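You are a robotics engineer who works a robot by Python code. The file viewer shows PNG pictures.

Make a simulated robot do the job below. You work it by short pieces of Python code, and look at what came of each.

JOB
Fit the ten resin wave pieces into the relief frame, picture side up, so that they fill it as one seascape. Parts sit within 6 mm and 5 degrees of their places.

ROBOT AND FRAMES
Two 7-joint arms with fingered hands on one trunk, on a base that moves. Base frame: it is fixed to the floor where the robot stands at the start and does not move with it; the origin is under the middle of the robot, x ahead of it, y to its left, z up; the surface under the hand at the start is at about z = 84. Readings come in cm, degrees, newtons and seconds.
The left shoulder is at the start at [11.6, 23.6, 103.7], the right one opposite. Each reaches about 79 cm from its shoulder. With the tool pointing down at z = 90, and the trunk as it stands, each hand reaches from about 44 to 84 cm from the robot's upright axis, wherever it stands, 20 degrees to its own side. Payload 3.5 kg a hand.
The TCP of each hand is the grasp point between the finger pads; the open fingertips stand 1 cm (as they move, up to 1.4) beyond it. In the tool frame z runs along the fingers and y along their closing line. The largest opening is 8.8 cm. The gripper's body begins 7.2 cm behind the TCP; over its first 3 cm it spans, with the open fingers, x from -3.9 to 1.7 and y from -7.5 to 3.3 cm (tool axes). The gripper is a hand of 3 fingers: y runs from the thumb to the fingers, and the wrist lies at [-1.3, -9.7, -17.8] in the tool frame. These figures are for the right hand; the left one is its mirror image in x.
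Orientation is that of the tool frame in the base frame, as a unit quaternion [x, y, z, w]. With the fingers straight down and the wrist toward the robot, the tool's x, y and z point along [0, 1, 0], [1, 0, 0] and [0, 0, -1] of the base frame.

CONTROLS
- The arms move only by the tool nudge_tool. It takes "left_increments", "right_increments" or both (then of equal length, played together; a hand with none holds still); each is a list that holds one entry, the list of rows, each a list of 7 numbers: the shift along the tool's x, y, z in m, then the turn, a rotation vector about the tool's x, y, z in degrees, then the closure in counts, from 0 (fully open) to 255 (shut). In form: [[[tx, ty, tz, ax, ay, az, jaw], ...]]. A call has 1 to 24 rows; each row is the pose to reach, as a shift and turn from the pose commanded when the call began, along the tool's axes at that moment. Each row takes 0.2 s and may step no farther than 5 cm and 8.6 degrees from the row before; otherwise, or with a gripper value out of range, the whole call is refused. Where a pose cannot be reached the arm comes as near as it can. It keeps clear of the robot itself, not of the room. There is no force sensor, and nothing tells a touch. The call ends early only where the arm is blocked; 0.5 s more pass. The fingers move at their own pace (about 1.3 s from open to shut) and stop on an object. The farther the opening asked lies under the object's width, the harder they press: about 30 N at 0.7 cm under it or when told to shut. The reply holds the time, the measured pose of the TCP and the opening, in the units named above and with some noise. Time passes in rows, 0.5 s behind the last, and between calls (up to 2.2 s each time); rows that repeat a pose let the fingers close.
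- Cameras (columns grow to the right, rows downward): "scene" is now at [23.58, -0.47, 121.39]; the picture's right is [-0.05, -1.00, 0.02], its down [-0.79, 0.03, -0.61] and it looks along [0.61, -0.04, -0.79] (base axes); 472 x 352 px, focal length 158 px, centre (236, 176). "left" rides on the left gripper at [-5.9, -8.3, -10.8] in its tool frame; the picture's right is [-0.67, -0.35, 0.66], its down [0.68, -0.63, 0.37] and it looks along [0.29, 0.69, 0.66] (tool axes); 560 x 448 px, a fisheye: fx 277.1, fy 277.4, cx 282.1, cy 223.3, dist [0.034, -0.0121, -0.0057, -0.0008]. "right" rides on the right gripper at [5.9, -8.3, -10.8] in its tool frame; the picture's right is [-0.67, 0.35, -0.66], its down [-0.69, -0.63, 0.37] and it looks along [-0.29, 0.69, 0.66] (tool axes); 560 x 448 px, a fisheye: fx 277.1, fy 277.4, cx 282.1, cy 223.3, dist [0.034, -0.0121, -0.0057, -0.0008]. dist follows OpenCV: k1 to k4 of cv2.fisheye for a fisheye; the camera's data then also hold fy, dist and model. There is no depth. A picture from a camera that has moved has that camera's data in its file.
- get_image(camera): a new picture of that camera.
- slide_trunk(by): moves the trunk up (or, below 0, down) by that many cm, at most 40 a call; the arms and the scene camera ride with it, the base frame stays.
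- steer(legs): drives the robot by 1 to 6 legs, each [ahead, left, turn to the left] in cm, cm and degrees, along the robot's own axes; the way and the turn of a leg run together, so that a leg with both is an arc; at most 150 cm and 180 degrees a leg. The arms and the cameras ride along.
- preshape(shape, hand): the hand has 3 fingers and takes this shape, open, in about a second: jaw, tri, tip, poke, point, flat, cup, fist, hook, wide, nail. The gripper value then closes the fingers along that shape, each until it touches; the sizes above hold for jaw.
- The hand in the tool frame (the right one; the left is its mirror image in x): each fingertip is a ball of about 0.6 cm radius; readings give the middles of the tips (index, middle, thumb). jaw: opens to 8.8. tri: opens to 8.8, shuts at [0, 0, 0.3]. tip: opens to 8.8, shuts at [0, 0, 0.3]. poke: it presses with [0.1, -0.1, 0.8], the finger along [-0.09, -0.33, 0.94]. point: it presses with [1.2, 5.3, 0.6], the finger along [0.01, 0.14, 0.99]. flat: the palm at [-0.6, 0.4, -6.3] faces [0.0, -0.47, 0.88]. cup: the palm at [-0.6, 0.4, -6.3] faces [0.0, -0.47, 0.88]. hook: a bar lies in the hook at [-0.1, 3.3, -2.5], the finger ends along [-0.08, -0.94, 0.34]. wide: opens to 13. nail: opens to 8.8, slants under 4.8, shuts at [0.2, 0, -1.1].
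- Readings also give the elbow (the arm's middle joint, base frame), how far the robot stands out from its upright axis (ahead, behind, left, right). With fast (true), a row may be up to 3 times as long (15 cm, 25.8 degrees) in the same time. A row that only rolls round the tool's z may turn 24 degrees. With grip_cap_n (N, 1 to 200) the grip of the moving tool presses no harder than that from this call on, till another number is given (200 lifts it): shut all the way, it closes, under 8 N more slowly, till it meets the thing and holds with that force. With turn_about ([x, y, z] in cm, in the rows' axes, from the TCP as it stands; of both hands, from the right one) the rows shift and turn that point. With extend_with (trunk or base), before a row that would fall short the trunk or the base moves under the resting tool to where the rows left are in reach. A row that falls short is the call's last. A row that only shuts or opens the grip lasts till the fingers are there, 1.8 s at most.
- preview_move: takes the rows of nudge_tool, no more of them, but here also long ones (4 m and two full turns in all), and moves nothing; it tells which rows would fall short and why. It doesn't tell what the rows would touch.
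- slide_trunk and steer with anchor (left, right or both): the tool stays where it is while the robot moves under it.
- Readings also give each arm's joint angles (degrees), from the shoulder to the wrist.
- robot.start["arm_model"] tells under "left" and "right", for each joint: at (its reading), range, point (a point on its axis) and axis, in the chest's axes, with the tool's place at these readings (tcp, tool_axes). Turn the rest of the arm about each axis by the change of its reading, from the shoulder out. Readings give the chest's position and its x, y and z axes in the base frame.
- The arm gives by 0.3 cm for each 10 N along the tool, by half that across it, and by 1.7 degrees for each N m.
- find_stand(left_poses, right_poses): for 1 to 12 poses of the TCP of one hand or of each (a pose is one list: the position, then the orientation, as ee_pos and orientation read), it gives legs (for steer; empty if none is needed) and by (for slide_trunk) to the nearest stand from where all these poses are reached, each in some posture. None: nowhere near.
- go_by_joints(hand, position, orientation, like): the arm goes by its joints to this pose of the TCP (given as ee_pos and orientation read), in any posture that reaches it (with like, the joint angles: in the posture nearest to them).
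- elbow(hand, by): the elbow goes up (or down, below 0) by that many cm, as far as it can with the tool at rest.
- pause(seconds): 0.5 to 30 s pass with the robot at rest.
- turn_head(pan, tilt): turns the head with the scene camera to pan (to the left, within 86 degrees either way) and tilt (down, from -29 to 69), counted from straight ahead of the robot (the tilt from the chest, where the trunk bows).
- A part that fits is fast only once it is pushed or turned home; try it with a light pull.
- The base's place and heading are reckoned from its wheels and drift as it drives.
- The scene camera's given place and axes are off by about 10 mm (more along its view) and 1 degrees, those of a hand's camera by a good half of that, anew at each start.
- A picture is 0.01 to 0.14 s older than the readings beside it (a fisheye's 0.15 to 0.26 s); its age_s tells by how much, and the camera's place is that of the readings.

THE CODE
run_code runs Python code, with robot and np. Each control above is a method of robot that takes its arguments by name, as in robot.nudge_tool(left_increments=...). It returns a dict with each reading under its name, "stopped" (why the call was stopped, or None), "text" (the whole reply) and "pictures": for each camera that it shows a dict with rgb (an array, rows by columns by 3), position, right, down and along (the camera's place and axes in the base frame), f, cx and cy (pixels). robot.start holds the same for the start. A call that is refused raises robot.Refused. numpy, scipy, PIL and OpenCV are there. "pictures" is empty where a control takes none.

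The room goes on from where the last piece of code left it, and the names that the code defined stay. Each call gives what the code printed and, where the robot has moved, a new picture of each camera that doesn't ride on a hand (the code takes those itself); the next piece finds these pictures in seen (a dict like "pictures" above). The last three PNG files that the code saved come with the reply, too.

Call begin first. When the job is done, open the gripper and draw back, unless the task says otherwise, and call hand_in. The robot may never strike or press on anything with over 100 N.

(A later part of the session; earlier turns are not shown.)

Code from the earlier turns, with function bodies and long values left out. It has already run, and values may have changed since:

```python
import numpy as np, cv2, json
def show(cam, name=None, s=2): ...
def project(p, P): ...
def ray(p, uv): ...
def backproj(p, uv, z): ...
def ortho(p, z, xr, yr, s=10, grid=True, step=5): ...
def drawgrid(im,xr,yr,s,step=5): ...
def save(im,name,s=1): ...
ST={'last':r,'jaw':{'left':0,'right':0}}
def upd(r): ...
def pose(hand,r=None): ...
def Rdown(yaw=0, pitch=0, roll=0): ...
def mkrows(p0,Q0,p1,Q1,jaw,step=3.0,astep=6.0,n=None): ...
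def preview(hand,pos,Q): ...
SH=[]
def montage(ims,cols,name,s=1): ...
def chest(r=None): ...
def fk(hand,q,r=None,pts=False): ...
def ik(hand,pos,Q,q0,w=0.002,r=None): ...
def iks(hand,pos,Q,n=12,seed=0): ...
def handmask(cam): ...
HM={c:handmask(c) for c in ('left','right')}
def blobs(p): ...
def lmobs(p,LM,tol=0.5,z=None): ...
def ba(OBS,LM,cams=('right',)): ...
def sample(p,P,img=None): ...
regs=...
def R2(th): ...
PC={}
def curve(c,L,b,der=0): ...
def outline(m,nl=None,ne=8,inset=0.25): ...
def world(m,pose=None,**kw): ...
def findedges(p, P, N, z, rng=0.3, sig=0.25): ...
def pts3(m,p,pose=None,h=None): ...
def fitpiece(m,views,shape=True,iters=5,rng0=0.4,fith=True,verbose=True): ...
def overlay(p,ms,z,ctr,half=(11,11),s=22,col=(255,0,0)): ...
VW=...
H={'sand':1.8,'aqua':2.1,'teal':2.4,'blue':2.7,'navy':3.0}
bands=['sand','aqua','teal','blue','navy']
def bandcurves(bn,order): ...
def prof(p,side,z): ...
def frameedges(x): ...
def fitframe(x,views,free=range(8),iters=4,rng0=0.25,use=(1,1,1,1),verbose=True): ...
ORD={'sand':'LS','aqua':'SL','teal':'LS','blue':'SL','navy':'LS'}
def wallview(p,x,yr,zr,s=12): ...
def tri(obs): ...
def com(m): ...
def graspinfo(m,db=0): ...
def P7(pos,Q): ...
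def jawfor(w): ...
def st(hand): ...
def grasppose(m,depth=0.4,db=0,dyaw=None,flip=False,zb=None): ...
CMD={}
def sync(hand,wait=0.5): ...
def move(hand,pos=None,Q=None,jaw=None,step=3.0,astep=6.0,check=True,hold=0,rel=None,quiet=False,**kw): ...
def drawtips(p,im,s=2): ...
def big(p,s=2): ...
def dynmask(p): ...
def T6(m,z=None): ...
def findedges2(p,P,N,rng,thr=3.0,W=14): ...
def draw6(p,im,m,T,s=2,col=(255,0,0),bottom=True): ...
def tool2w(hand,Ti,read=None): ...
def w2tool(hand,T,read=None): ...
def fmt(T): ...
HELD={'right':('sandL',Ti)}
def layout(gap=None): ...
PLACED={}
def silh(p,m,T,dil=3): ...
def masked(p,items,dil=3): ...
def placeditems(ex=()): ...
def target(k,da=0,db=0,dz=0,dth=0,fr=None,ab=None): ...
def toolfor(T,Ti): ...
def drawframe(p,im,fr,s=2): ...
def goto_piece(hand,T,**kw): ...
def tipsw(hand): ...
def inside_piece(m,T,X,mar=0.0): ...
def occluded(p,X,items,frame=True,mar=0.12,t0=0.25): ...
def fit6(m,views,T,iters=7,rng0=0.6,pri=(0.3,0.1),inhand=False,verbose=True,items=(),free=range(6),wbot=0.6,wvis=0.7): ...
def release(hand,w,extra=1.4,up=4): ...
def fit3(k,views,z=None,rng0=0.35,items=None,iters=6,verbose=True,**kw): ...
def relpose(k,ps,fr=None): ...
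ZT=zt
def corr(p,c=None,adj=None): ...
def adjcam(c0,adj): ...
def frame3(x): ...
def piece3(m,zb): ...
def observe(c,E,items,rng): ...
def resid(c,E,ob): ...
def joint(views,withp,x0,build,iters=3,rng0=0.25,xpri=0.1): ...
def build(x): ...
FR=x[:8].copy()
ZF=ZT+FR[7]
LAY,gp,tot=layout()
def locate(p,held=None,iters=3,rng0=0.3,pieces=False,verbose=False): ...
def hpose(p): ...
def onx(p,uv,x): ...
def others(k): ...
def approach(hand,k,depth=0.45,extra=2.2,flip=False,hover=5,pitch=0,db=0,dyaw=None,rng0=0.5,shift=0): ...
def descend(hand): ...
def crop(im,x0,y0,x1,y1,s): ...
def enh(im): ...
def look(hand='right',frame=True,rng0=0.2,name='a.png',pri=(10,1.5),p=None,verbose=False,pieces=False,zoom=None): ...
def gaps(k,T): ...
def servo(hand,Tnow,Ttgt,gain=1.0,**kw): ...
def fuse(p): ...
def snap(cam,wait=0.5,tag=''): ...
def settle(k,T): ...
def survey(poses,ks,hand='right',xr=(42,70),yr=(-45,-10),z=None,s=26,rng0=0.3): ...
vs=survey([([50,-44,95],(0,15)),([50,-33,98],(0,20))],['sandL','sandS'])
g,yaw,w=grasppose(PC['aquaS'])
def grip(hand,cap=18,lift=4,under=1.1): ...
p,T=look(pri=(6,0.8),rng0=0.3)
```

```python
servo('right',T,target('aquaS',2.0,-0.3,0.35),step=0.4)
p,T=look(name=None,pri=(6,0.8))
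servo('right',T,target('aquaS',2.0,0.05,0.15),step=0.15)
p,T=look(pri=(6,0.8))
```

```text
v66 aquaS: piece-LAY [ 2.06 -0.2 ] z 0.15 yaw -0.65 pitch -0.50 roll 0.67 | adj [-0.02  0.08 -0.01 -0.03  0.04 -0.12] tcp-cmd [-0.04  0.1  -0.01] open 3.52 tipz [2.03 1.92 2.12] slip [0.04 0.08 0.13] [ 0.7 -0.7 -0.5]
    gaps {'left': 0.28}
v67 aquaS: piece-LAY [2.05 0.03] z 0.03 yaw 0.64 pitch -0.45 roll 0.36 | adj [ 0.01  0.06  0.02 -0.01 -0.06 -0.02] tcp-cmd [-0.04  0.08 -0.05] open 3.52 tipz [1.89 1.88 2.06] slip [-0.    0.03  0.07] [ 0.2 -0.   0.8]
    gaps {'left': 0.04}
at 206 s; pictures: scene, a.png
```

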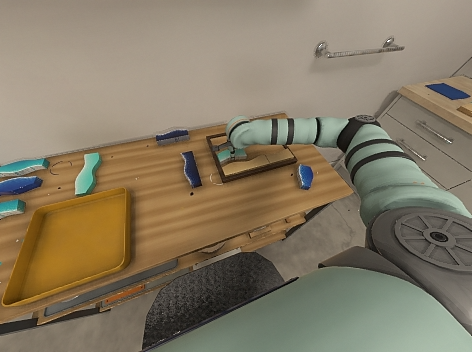

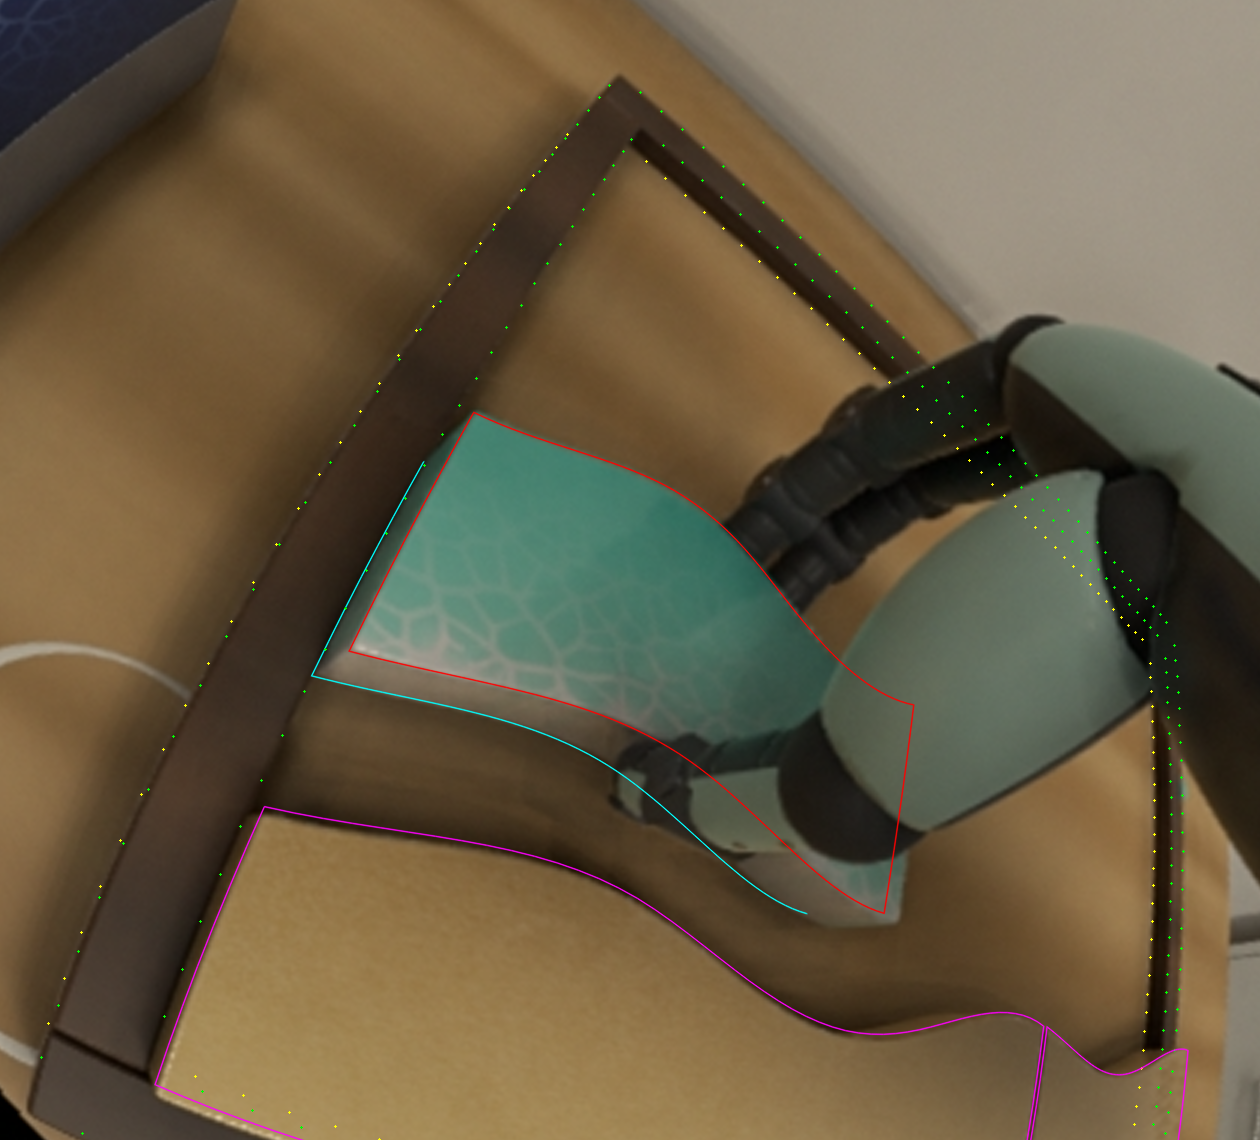

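```python
b=np.linspace(-14.8,14.8,150)
def sfit(y,two=False):
    best=None
    for lam in np.arange(8,20,0.05):
        A=np.c_[np.ones_like(b),np.sin(2*np.pi*b/lam),np.cos(2*np.pi*b/lam)]
        c=np.linalg.lstsq(A,y,rcond=None)[0]; r=y-A@c
        if best is None or r.std()<best[0]: best=(r.std(),lam,c,r)
    return best
for bn in bands:
    F,G,_=bandcurves(bn,ORD[bn])
    for nm,y in (('shore',F),('sea',G)):
        if y.std()<0.1: continue
        e,lam,c,r=sfit(y); print(bn,nm,'rms %.3f lam %.2f amp %.3f ph %.0f c0 %.2f'%(e,lam,np.hypot(c[1],c[2]),np.degrees(np.arctan2(c[2],c[1])),c[0]),np.round(r[::8],2))
```

```text
sand sea rms 0.025 lam 12.40 amp 0.598 ph 157 c0 2.24 [-0.03 -0.01  0.01  0.01  0.02  0.02  0.02  0.06  0.05  0.01 -0.01 -0.    0.   -0.02 -0.05 -0.03 -0.02 -0.01 -0.  ]
aqua shore rms 0.009 lam 12.50 amp 0.609 ph 157 c0 -1.65 [-0.01 -0.   -0.01 -0.   -0.01 -0.01 -0.01 -0.01 -0.01 -0.    0.   -0.    0.01  0.01  0.01  0.01 -0.    0.01  0.02]
aqua sea rms 0.035 lam 10.50 amp 0.597 ph 87 c0 2.76 [-0.01  0.03  0.04  0.01 -0.   -0.01  0.01  0.   -0.12 -0.04  0.   -0.03  0.    0.03  0.01  0.04  0.03  0.01 -0.01]
teal shore rms 0.056 lam 10.40 amp 0.603 ph 84 c0 -1.78 [-0.09 -0.02 -0.03 -0.12  0.01  0.01 -0.04  0.02  0.17 -0.05  0.03 -0.02 -0.01 -0.   -0.05  0.11  0.01  0.    0.09]
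teal sea rms 0.169 lam 14.15 amp 0.626 ph -46 c0 2.39 [ 0.12  0.17  0.18  0.19  0.19  0.19  0.21  0.23 -0.06 -0.05 -0.1  -0.15 -0.19 -0.22 -0.23 -0.2  -0.13 -0.08 -0.09]
blue shore rms 0.036 lam 14.35 amp 0.607 ph -45 c0 -1.97 [ 0.09 -0.02  0.01  0.04  0.04  0.03  0.01 -0.02 -0.02 -0.02  0.01 -0.   -0.04 -0.03  0.01 -0.04 -0.03  0.05  0.03]
blue sea rms 0.030 lam 11.65 amp 0.643 ph 116 c0 2.30 [ 0.09 -0.   -0.01  0.06  0.04  0.03  0.01 -0.02  0.01  0.01 -0.   -0.03 -0.07  0.   -0.01 -0.02 -0.02 -0.02 -0.01]
navy shore rms 0.181 lam 11.40 amp 0.589 ph 114 c0 -2.08 [ 0.2   0.2   0.23  0.19  0.22  0.25  0.13  0.18  0.13 -0.14 -0.1  -0.08 -0.13 -0.24 -0.26 -0.22 -0.15 -0.12 -0.14]
at 206 s; pictures: none, as the robot has not moved
```

```python
import copy
OLD=copy.deepcopy(PC); OLDLAY=dict(LAY)
WV=[None,(12.47,157),(10.5,87),(14.33,-45),(11.62,116),None]
PITCH=4.49; WID=4.40
LEN={'sandL':18.68,'sandS':11.14,'aquaS':11.17,'aquaL':18.65,'tealL':17.41,'tealS':12.41,'blueS':9.94,'blueL':19.88,'navyL':16.17,'navyS':13.65}
def wave(i,b): return np.zeros_like(b) if WV[i] is None else 0.6*np.sin(2*np.pi*b/WV[i][0]+np.radians(WV[i][1]))
def ideal(k):
    i=bands.index(k[:4]); L=LEN[k]; left=ORD[k[:4]][0]==k[4]; cb=(14.955-L/2)*(1 if left else -1)
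    kn=np.linspace(-L/2,L/2,int(L)+1)
    return dict(L=L,h=H[k[:4]],f=-WID/2+wave(i,kn+cb),g=WID/2+wave(i+1,kn+cb)),np.array([(i-2)*PITCH,cb])
CONV={}
for k in PC:
    m,LAY[k]=ideal(k); o=OLD[k]; bb=np.linspace(-1,1,40)*(min(m['L'],o['L'])/2-0.2)
    df=curve(o['f'],o['L'],bb)-curve(m['f'],m['L'],bb); dg=curve(o['g'],o['L'],bb)-curve(m['g'],m['L'],bb)
    da=dg.mean() if k in('tealL','navyS') else (df.mean()+dg.mean())/2
    CONV[k]=da; m['pose']=np.r_[o['pose'][:2]+R2(o['pose'][2])@[da,0],o['pose'][2]]; outline(m); PC[k]=m
    print(k,'df %.2f±%.2f dg %.2f±%.2f'%(df.mean()-da,df.std(),dg.mean()-da,dg.std()),LAY[k])
k,Ti=HELD['right']; HELD['right']=(k,(Ti[0]+Ti[1].apply([CONV[k],0,0]),Ti[1]))
for k in ('sandL','sandS'):
    PC[k]['pose']=fit3(k,vs,rng0=0.2); print(k,relpose(k,PC[k]['pose']),gaps(k,T6(PC[k],ZF)))
ims=[]
for k in PC:
    if k in PLACED or k=='aquaS': continue
    for i in VW[k]:
        if 'mask' not in SH[i]: fuse(SH[i]); SH[i]['mask']=HM[SH[i]['cam']]
    PC[k]['pose']=fit3(k,[SH[i] for i in VW[k]],rng0=0.2,items=others(k),wvis=0.3)
    ims.append(overlay(SH[regs[k][1][0]],[PC[k]],ZT+PC[k]['h'],regs[k][0]))
montage(ims,4,'m1.png')
```

```text
sandS df -0.01±0.00 dg 0.01±0.01 [-8.98  -9.385]
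sandL df -0.02±0.00 dg 0.02±0.03 [-8.98   5.615]
aquaS df -0.01±0.01 dg 0.01±0.02 [-4.49  9.37]
aquaL df -0.01±0.01 dg 0.01±0.04 [-4.49 -5.63]
tealS df 0.01±0.07 dg -0.01±0.06 [ 0.   -8.75]
tealL df 0.39±0.05 dg 0.00±0.05 [0.   6.25]
blueL df 0.06±0.03 dg -0.06±0.05 [ 4.49  -5.015]
blueS df 0.06±0.04 dg -0.06±0.02 [4.49  9.985]
navyL df 0.02±0.04 dg -0.02±0.00 [8.98 6.87]
navyS df 0.53±0.10 dg 0.00±0.00 [ 8.98 -8.13]
fit6 d [ 0.005 -0.     0.     0.     0.     0.197] rms 0.15 med 0.11 n 192
sandL [-0.032  0.052  0.031] {'near': 0.06, 'left': 0.03, 'sandS': 0.2}
fit6 d [0.006 0.    0.    0.    0.    0.057] rms 0.18 med 0.16 n 121
sandS [ 0.003 -0.061  0.05 ] {'near': 0.1, 'right': 0.02, 'sandL': 0.2}
fit6 d [-0.015  0.014  0.     0.     0.     0.151] rms 0.37 med 0.28 n 877
fit6 d [-0.042 -0.021  0.     0.     0.    -0.705] rms 0.34 med 0.26 n 269
fit6 d [ 0.024 -0.039  0.     0.     0.     0.557] rms 0.47 med 0.36 n 580
fit6 d [-0.051  0.004  0.     0.     0.     0.265] rms 0.41 med 0.33 n 541
fit6 d [0.054 0.069 0.    0.    0.    0.132] rms 0.41 med 0.29 n 257
fit6 d [0.025 0.053 0.    0.    0.    0.243] rms 0.39 med 0.28 n 1534
fit6 d [0.137 0.055 0.    0.    0.    0.147] rms 0.41 med 0.29 n 1266
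at 206 s; pictures: m1.png
```

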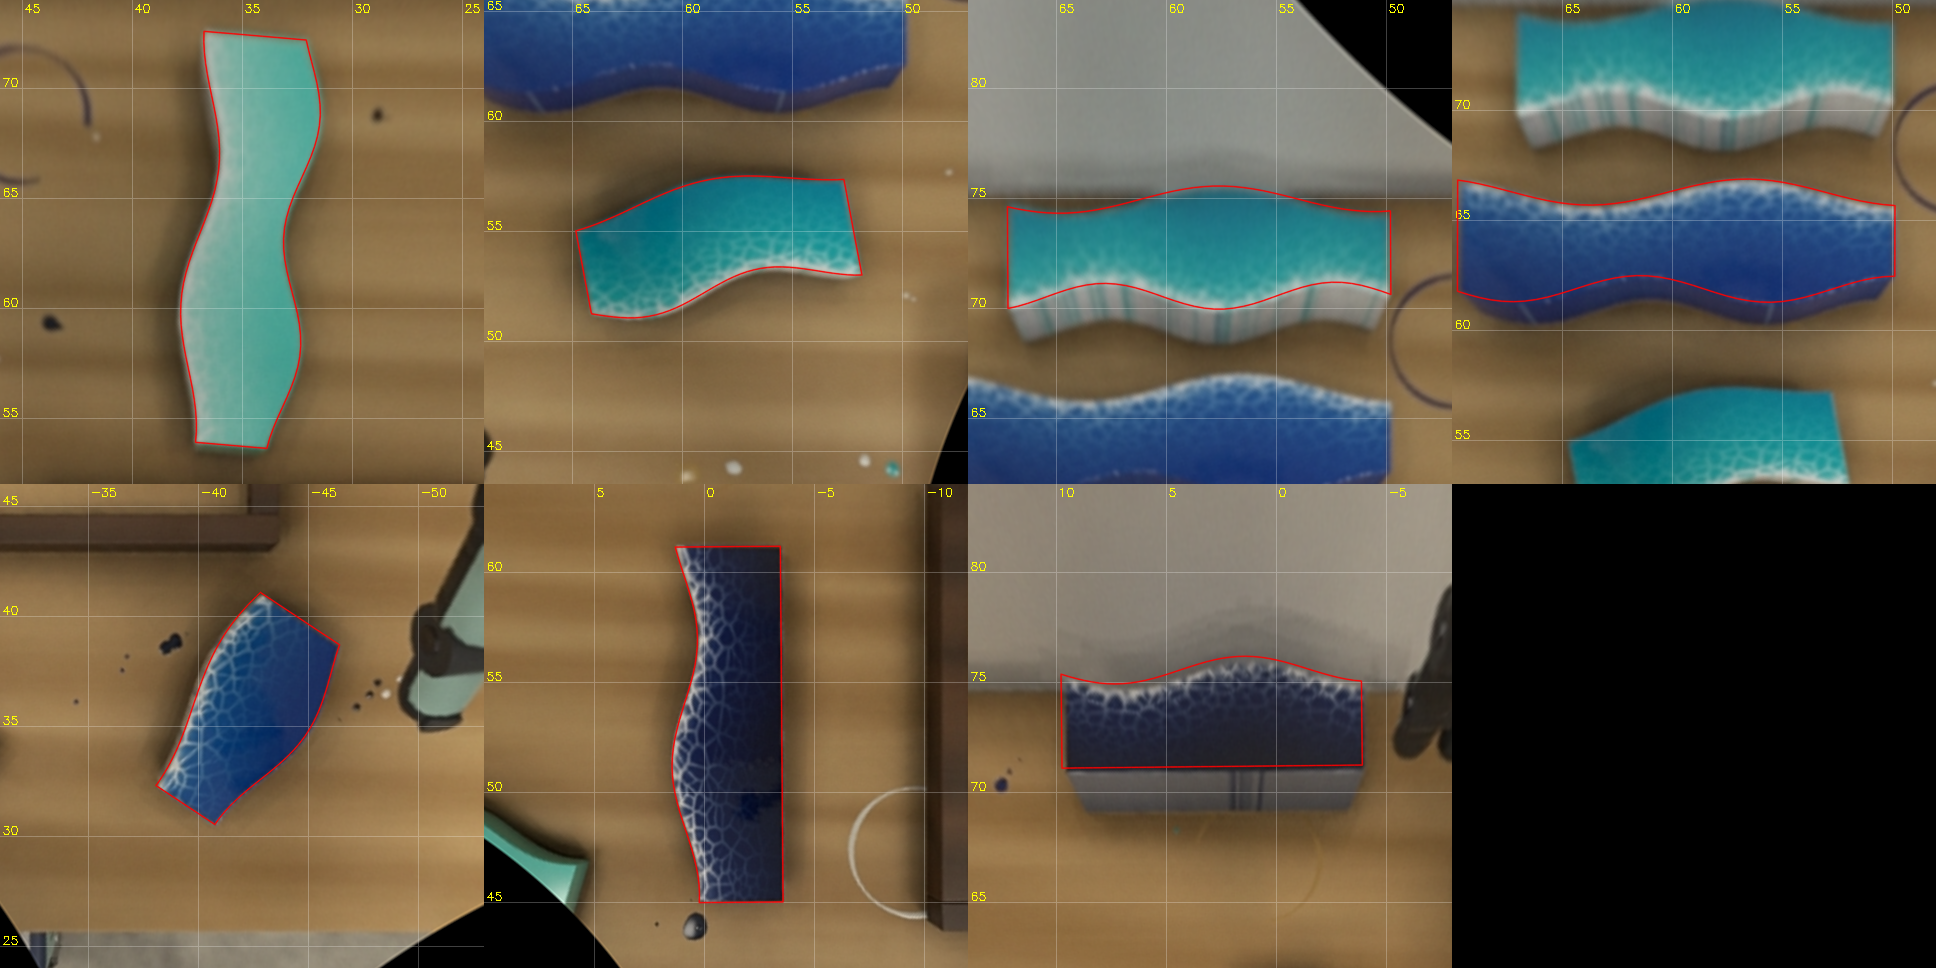

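```python
p,T=look(p=SH[67],rng0=0.5,pri=(3,0.5),name=None)
move('right',rel=[0,0,-0.15],step=0.15)
release('right',4.3,extra=0.9,up=3); settle('aquaS',T)
TIPO=np.array([[0.47,4.93,0.2],[-0.87,5.0,0.3]])
def pushpose(k,ps=None,db=0,pitch=15,zc=1.25,yawoff=None,tips=None):
    # TCP pose at which both finger balls touch the sea edge of piece k lying at pose ps
    m=PC[k]; ps=m['pose'] if ps is None else ps; tips=TIPO if tips is None else tips
    b=com(m)[1]+db; ang=-np.degrees(np.arctan(curve(m['g'],m['L'],b,1)))
    n=R2(ang)@[1,0]; c=np.array([curve(m['g'],m['L'],b),b])+n*0.6
    Q=Rdown(ps[2]+(ang if yawoff is None else yawoff),pitch); mid=tips.mean(0)
    return np.r_[R2(ps[2])@c+ps[:2],ZF+zc]-Q.apply(mid),Q
def check(k,hand='right',rng0=0.35,name='a.png',p=None):
    p=p or snap(hand); locate(p); PC[k]['pose']=fit3(k,[p],rng0=rng0,verbose=False)
    hp,hQ=hpose(p); tw=hp+hQ.apply(p['read'][hand+'_fingertips'])
    print(f'v{p["id"]}',k,'rel',relpose(k,PC[k]['pose']),gaps(k,T6(PC[k],ZF)),'tipz',np.round(tw[:,2]-ZF,2),'tcp-cmd',np.round(hp-CMD[hand][0],2))
    if name:
        im=big(p,3); drawframe(p,im,FR,3)
        for j in PLACED: draw6(p,im,PC[j],T6(PC[j],ZF),3,(255,0,0) if j==k else (255,0,255),bottom=False)
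        save(crop(im,20,40,460,440,3),name)
    return p
pos,Q=pushpose('aquaS')
move('right',pos+[0.8,0,3],Q,jaw=0,hold=2,step=1.5)
p=check('aquaS',rng0=0.5); st('right')
```

```text
v67 aquaS: piece-LAY [ 2.24 -0.2 ] z 0.17 yaw -0.46 pitch -0.76 roll -0.73 | adj [ 0.01  0.07  0.02 -0.01 -0.06 -0.02] tcp-cmd [-0.04  0.08 -0.05] open 3.52 tipz [1.89 1.88 2.06] slip [-0.24 -0.   -0.13] [-1.1 -0.3 -1.1]
    gaps {'left': 0.27}
v68 aquaS rel [2.15  0.029 0.13 ] {'left': 0.05} tipz [4.17 4.05 6.86] tcp-cmd [ 0.05  0.04 -0.08]
right [53.38, -17.13, 91.11] open 8.21 q [75.7, 54.9, -68.5, 100.1, 90.7, -95.8, 105.6] elb [31.74, -40.64, 113.45] tips [[0.54, 4.78, 0.3], [-0.87, 4.93, 0.38], [-0.08, -5.04, 0.15]]
at 211 s; pictures: scene, a.png
```

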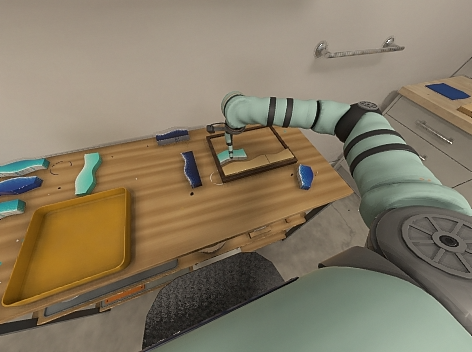

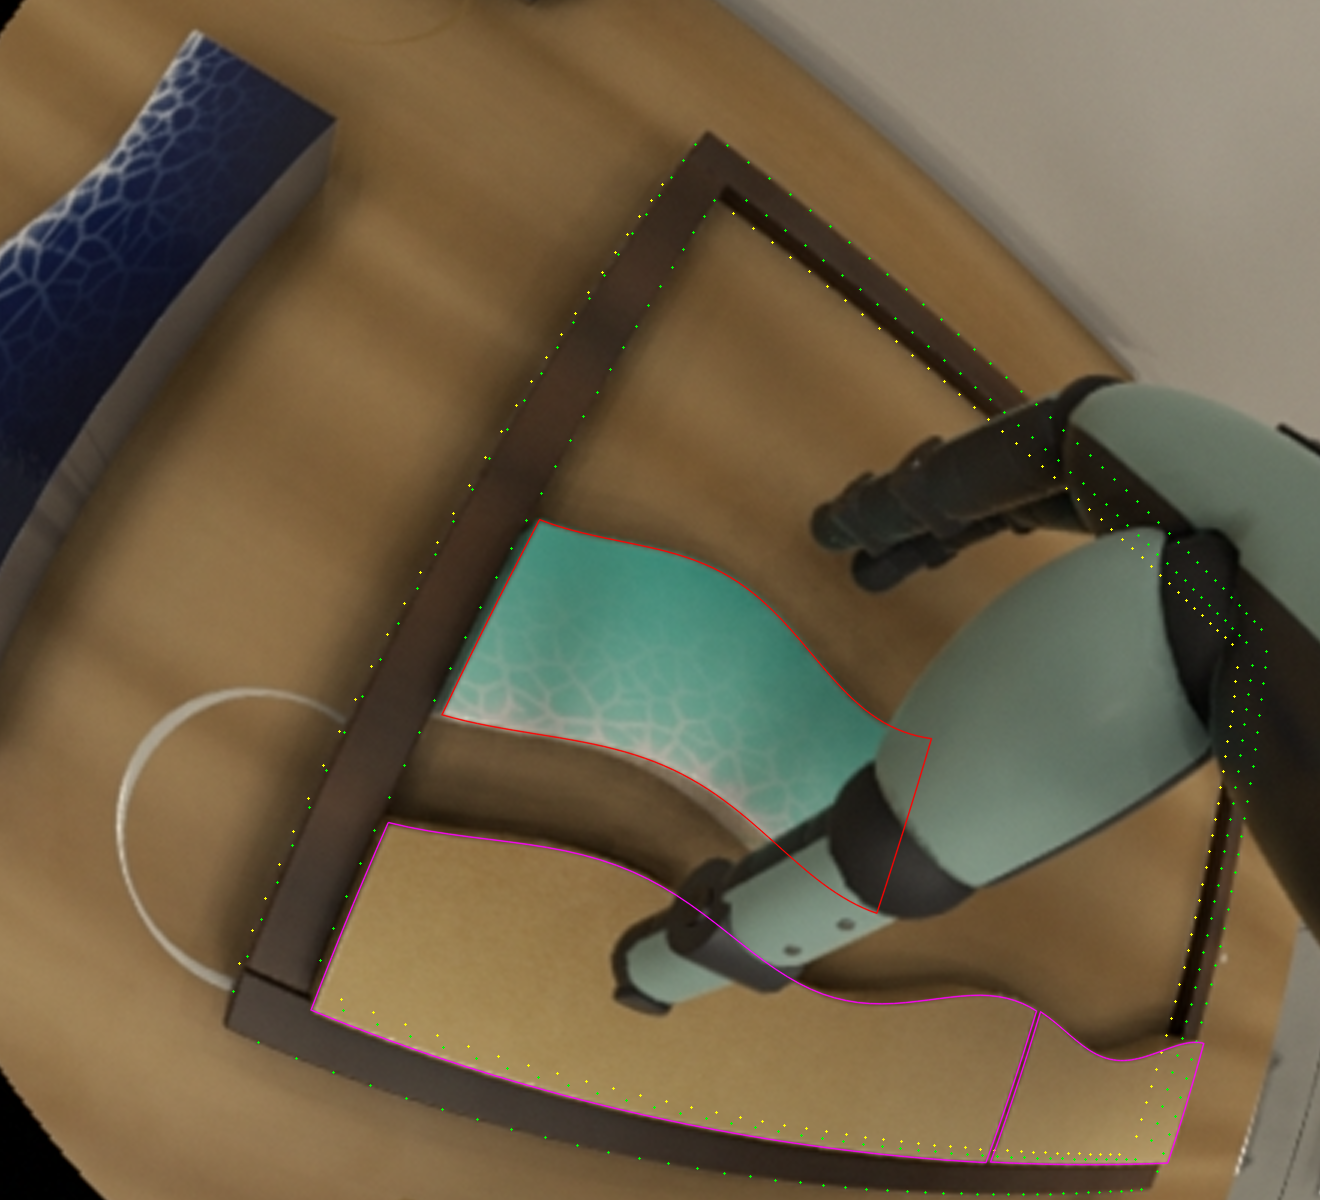

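```python
def tgtpose(k,da=0,db=0):
    T=target(k,da,db); return np.r_[T[0][:2],FR[2]]
pos,Q=pushpose('aquaS')
move('right',pos+[0.7,0,0],Q,step=1.0)
move('right',pos+[-1.6,0.04,0],Q,step=0.3)
PC['aquaS']['pose'][0]-=1.6
p=check('aquaS',rng0=0.5)
```

```text
v69 aquaS rel [ 0.456 -0.075  3.926] {'left': 0.06, 'sandL': 0.14} tipz [1.22 0.99 3.8 ] tcp-cmd [ 0.07  0.07 -0.1 ]
at 215 s; pictures: scene, a.png
```

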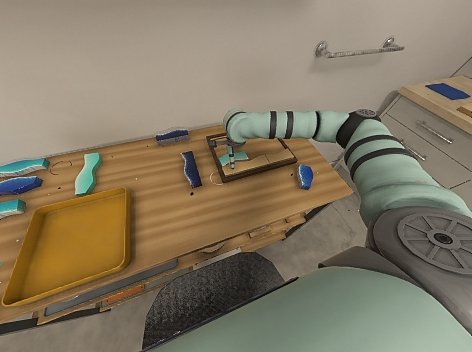

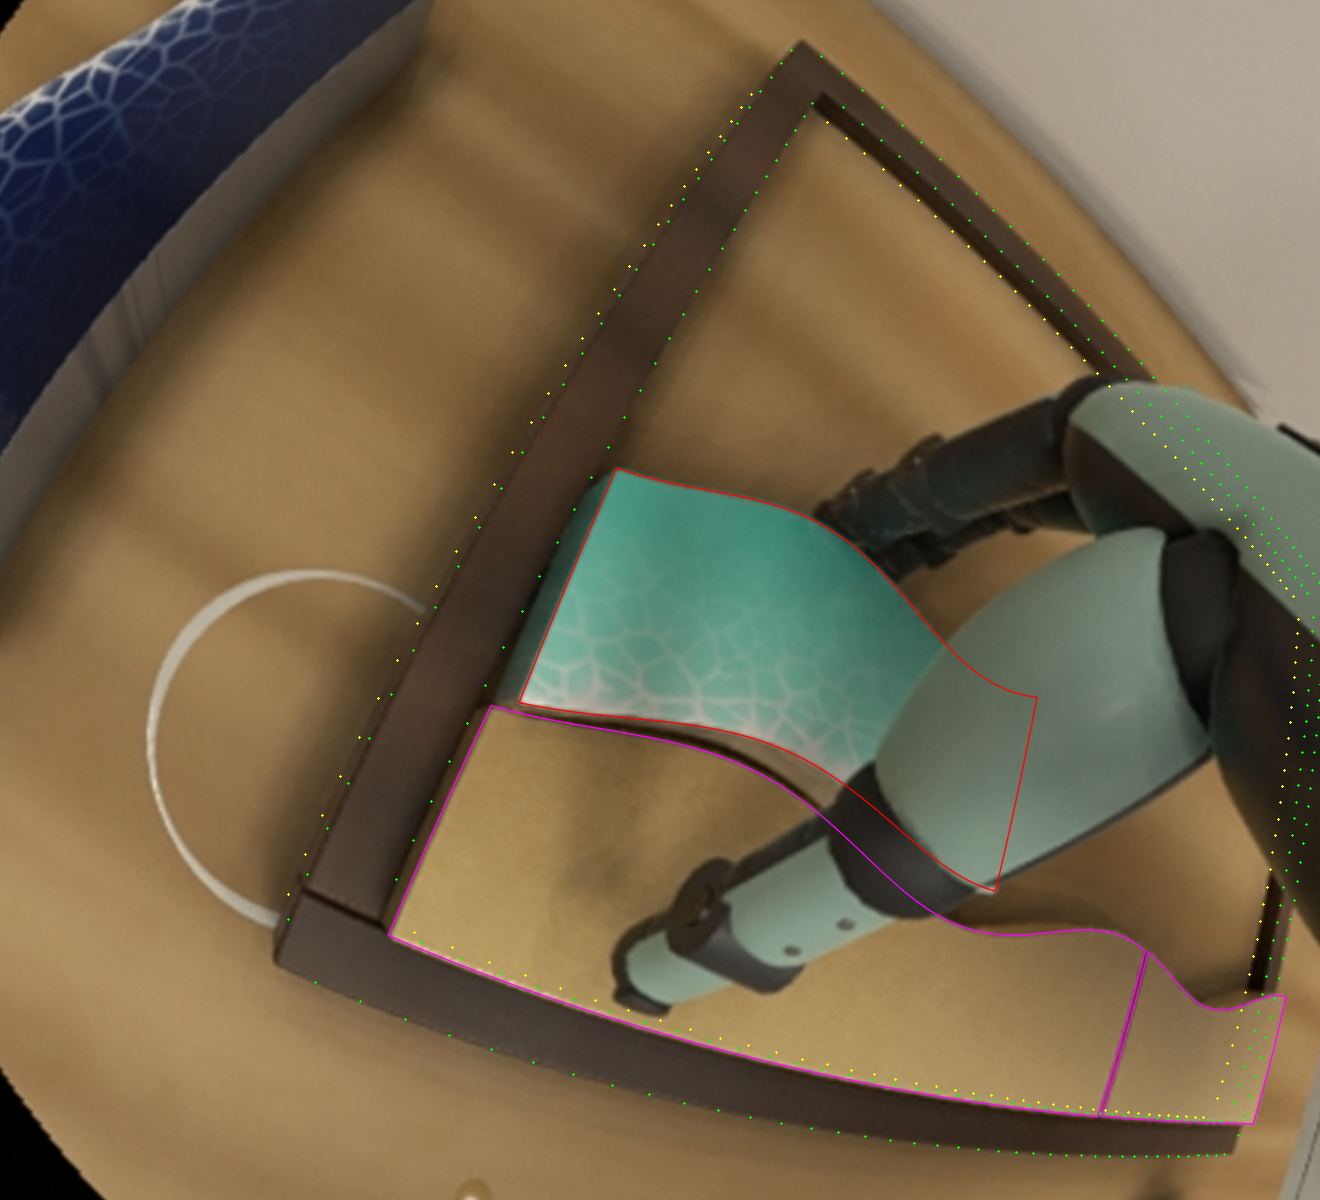

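```python
move('right',rel=[-0.55,0.12,0],step=0.15)
PC['aquaS']['pose']=tgtpose('aquaS',-0.05)
p=check('aquaS',rng0=0.4); st('right')
```

```text
v70 aquaS rel [0.118 0.019 2.259] {'left': 0.01, 'sandL': -0.0} tipz [1.3  1.05 3.83] tcp-cmd [ 0.04  0.1  -0.06]
right [50.26, -16.59, 88.06] open 8.1 q [72.0, 55.7, -70.4, 106.7, 85.5, -95.0, 110.8] elb [30.86, -41.68, 111.64] tips [[0.47, 4.87, 0.21], [-0.91, 5.04, 0.43], [-0.08, -5.04, 0.15]]
at 217 s; pictures: scene, a.png
```

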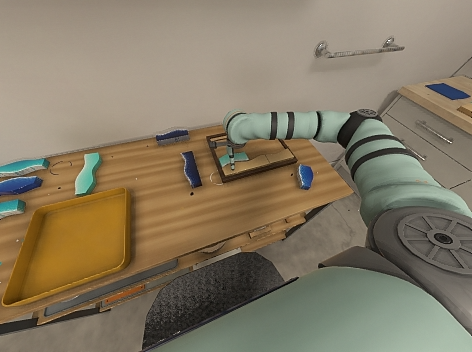

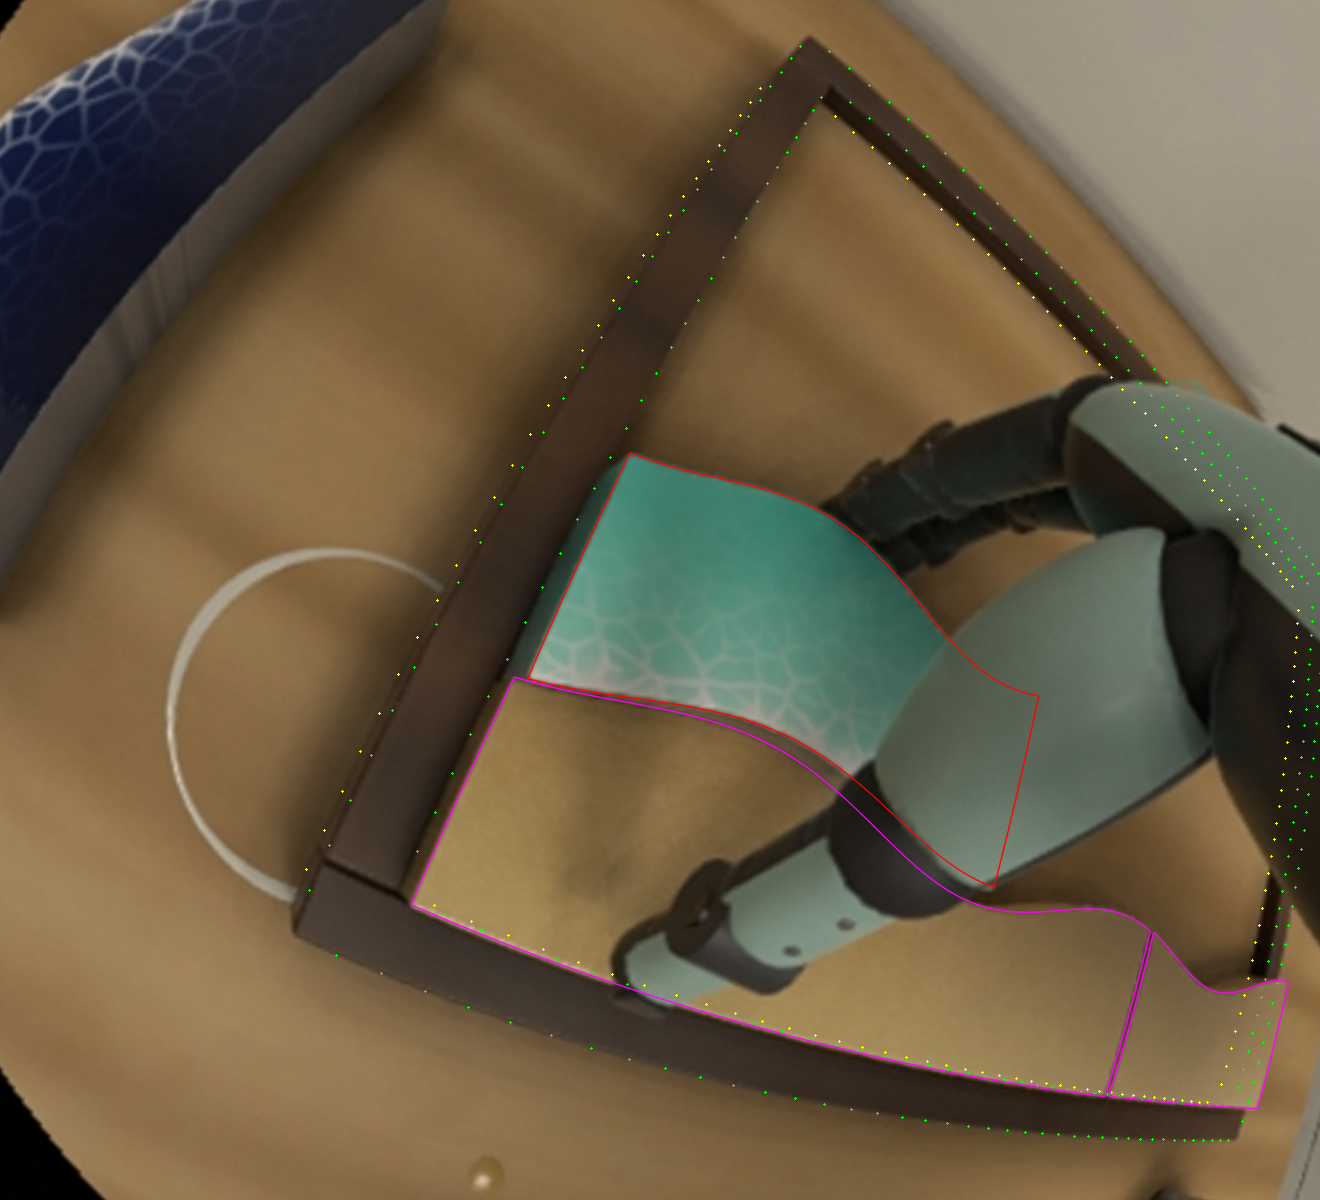

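```python
def pushat(k,db,da=-0.1,over=0.15,back=0.7,lift=True,dy=0.0,hand='right',zc=1.25,pitch=15,yawoff=None):
    pos,Q=pushpose(k,db=db,zc=zc,pitch=pitch,yawoff=yawoff); pe,Qe=pushpose(k,tgtpose(k,da,relpose(k,PC[k]['pose'])[1]),db=db,zc=zc,pitch=pitch,yawoff=yawoff)
    if lift: move(hand,pos+[back,0,2.6],Q,step=1.5,jaw=0)
    move(hand,pos+[back,0,0],Q,step=1.0,jaw=0)
    move(hand,pe+[-over,dy,0],Qe,step=0.25)
move('right',rel=[0.9,0,0],step=0.5); move('right',rel=[0,0,2.6],step=1.5)
pushat('aquaS',-2.6,dy=0.1)
PC['aquaS']['pose']=tgtpose('aquaS',-0.05)
p=check('aquaS',rng0=0.3); st('right')
```

```text
v71 aquaS rel [-0.101  0.003 -0.126] {'left': 0.08, 'sandL': 0.01} tipz [1.25 1.13 3.84] tcp-cmd [ 0.08  0.03 -0.06]
right [49.33, -19.36, 88.08] open 8.01 q [70.1, 60.3, -69.8, 110.0, 85.2, -94.1, 111.6] elb [29.17, -43.68, 112.59] tips [[0.52, 4.98, 0.21], [-0.87, 5.08, 0.32], [-0.08, -5.04, 0.15]]
at 224 s; pictures: scene, a.png
```

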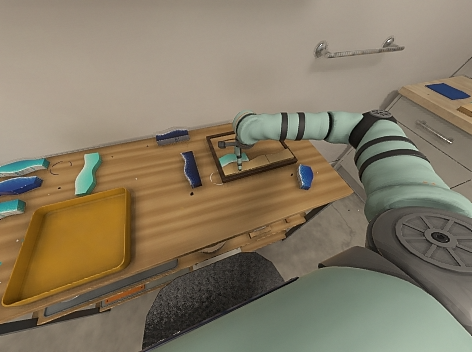

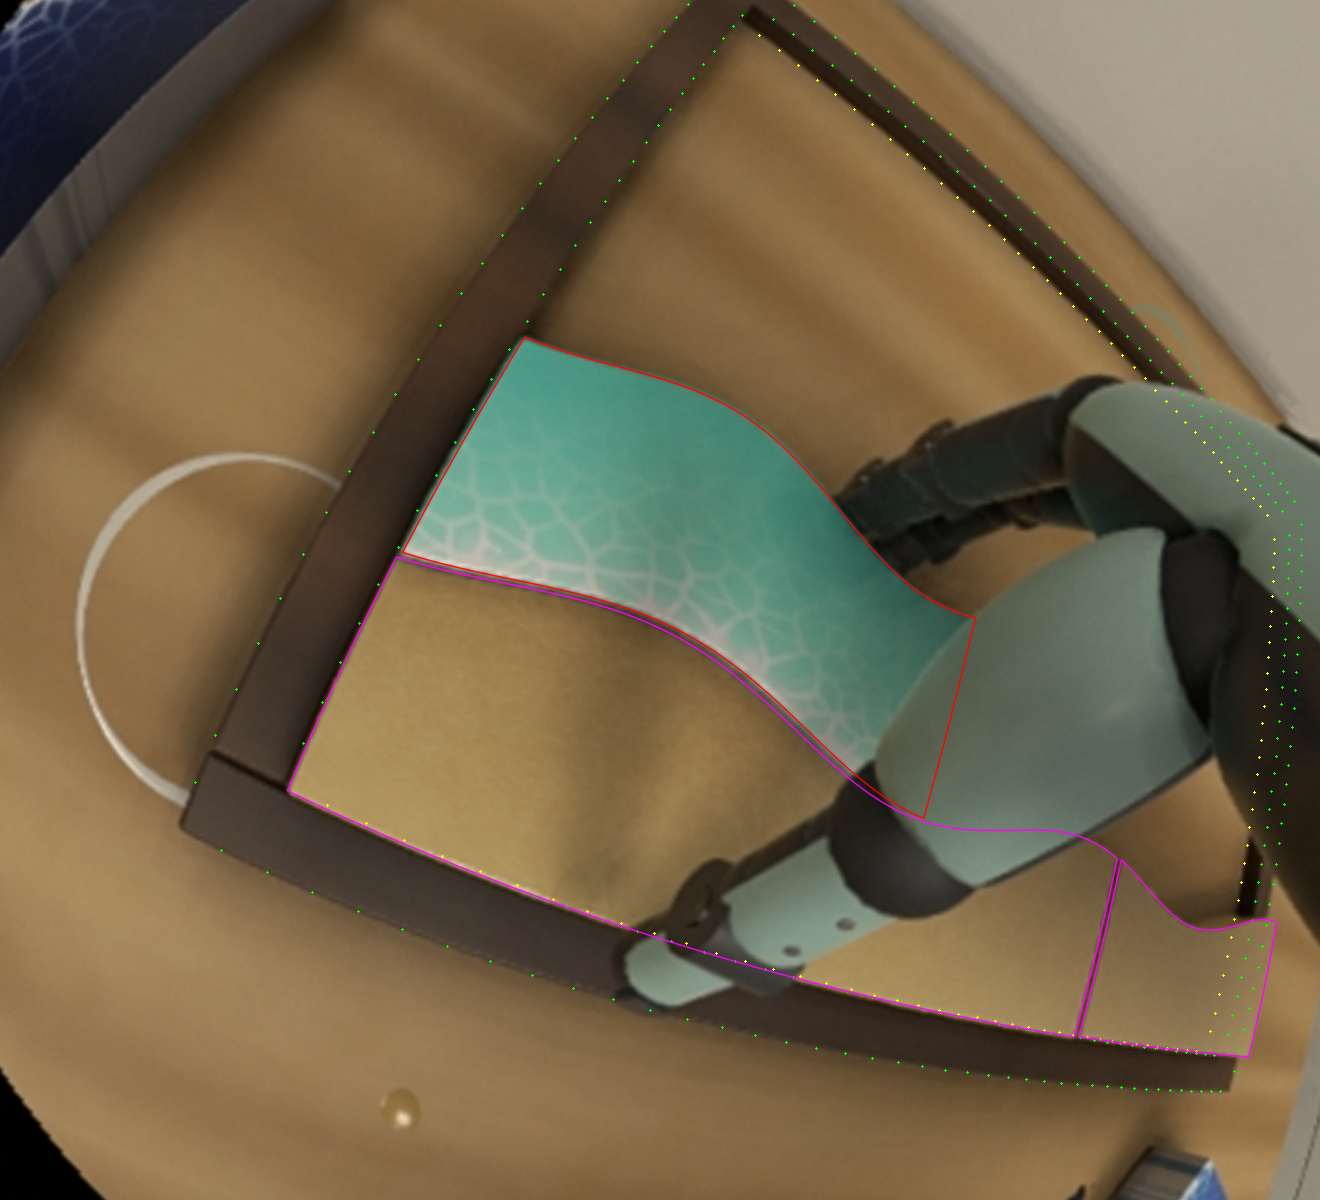

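```python
move('right',rel=[1.0,0,0],step=0.5); move('right',rel=[0,0,5],step=1.5)
move('right',[50,-20,100],Rdown(0,0))
move('left',[46,42,104],Rdown(0,0)); st('left')
Lp=[P7([72.9,58.5,86.2],Rdown(0)),P7([64.3,60,86.5],Rdown(0)),P7([55,58.6,86.2],Rdown(15)),P7([63,35,86],Rdown(-100)),P7([62,14,86],Rdown(-7))]
Rp=[P7([65,-35.5,88],Rdown(0)),P7([47,-37,88],Rdown(0,15)),P7([62,14,86],Rdown(-7)),P7([53,-1.4,86.8],Rdown(-98)),P7([35.7,-42.5,86.5],Rdown(-120))]
print(robot.find_stand(left_poses=Lp,right_poses=Rp)['text'])
upd(robot.turn_head(pan=30,tilt=69)); a=big(snap('scene',0)); upd(robot.turn_head(pan=75,tilt=62)); b=big(snap('scene',0)); montage([a,b],2,'a.png')
upd(robot.turn_head(pan=-10,tilt=45)); print(ST['last']['stands out'])
```

```text
move err [-0.06 -0.24 -0.17] 0.23
left [45.94, 41.76, 103.83] open 8.78 q [34.1, 111.1, -29.4, 116.0, 101.8, -54.1, 48.4] elb [8.95, 52.22, 125.99] tips [[-0.53, 4.95, 0.18], [0.91, 4.95, 0.32], [-0.02, -4.97, 0.06]]
legs: [[0.0, 15.0, 0.0]]
by: -20.0
[56.4, 23.0, 59.5, 52.8]
at 235 s; pictures: scene, a.png
```

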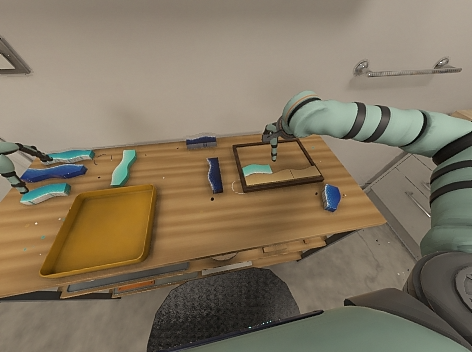

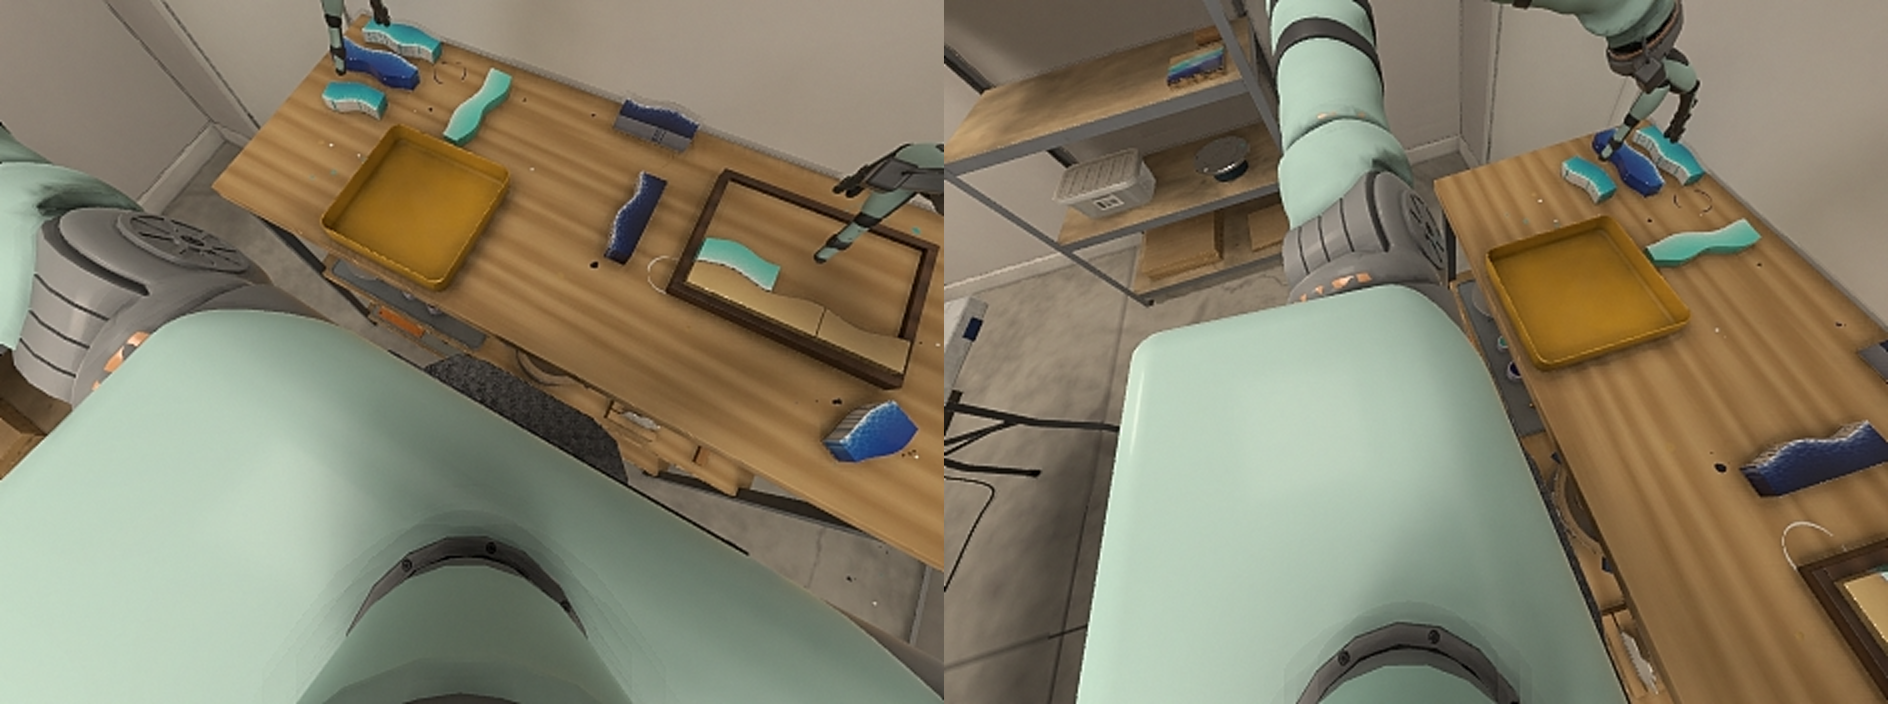

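```python
r=upd(robot.steer(legs=[[-0.5,17,0]])); print(r['robot x, y, heading'],r['stopped'])
r=upd(robot.slide_trunk(by=-10,anchor='both')); print(r['text'])
CMD.clear(); sync('right'); sync('left',0)
vs=[]
for pos,a in (([52,-14,98],(0,15)),([50,-30,98],(0,15))):
    move('right',pos,Rdown(*a)); p=snap('right'); vs.append(p); st('right')
    fr=fitframe(FR,[masked(p,placeditems(),6)],free=[0,1,2],rng0=0.7,iters=7)
save(drawframe(p,big(p),fr),'a.png')
```

```text
[-0.6, 17.11, -0.0] None
clock: 239.0
left_ee_pos: [45.44, 59.02, 103.79]
left_orientation: [0.707, 0.707, 0.001, 0.002]
left_opening: 8.78
left_shape: jaw
left_fingertips: [[-0.53, 4.95, 0.18], [0.91, 4.95, 0.32], [-0.02, -4.97, 0.06]]
left_joint angles: [50.3, 133.4, -31.8, 115.6, 131.6, -54.8, 32.8]
left_elbow: [7.03, 64.66, 123.61]
right_ee_pos: [49.47, -2.86, 99.9]
right_orientation: [0.707, 0.707, 0.0, 0.004]
right_opening: 8.69
right_shape: jaw
right_fingertips: [[0.5, 4.78, 0.35], [-0.9, 5.04, 0.34], [-0.08, -5.04, 0.15]]
right_joint angles: [95.8, 80.8, -54.2, 127.6, 107.9, -104.3, 103.0]
right_elbow: [28.04, -29.97, 112.62]
trunk travel left (down, up): [-13.7, 31.7]
robot x, y, heading: [-0.61, 17.09, -0.0]
stands out: [56.3, 23.6, 54.7, 53.4]
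chest position: [4.57, 17.37, 105.52]
chest axes: [[0.9655, -0.0016, -0.2604], [0.0015, 1.0, -0.0005], [0.2604, 0.0001, 0.9655]]
head pan, tilt: [-10.1, 45.0]
right [51.97, -14.07, 97.93] open 8.69 q [87.6, 88.2, -52.9, 107.8, 120.6, -101.5, 73.8] elb [24.49, -32.47, 111.72] tips [[0.5, 4.78, 0.35], [-0.9, 5.04, 0.34], [-0.08, -5.04, 0.15]]
[ 55.974 -27.164   0.136  22.56   30.084   1.36    2.16    1.4  ] 0.23 128
right [49.87, -30.04, 97.89] open 8.69 q [73.8, 104.6, -49.7, 94.0, 127.1, -88.9, 39.0] elb [16.42, -34.92, 113.91] tips [[0.5, 4.78, 0.35], [-0.9, 5.04, 0.34], [-0.08, -5.04, 0.15]]
[ 56.033 -27.231  -0.108  22.56   30.084   1.36    2.16    1.4  ] 0.17 201
at 244 s; pictures: scene, a.png
```

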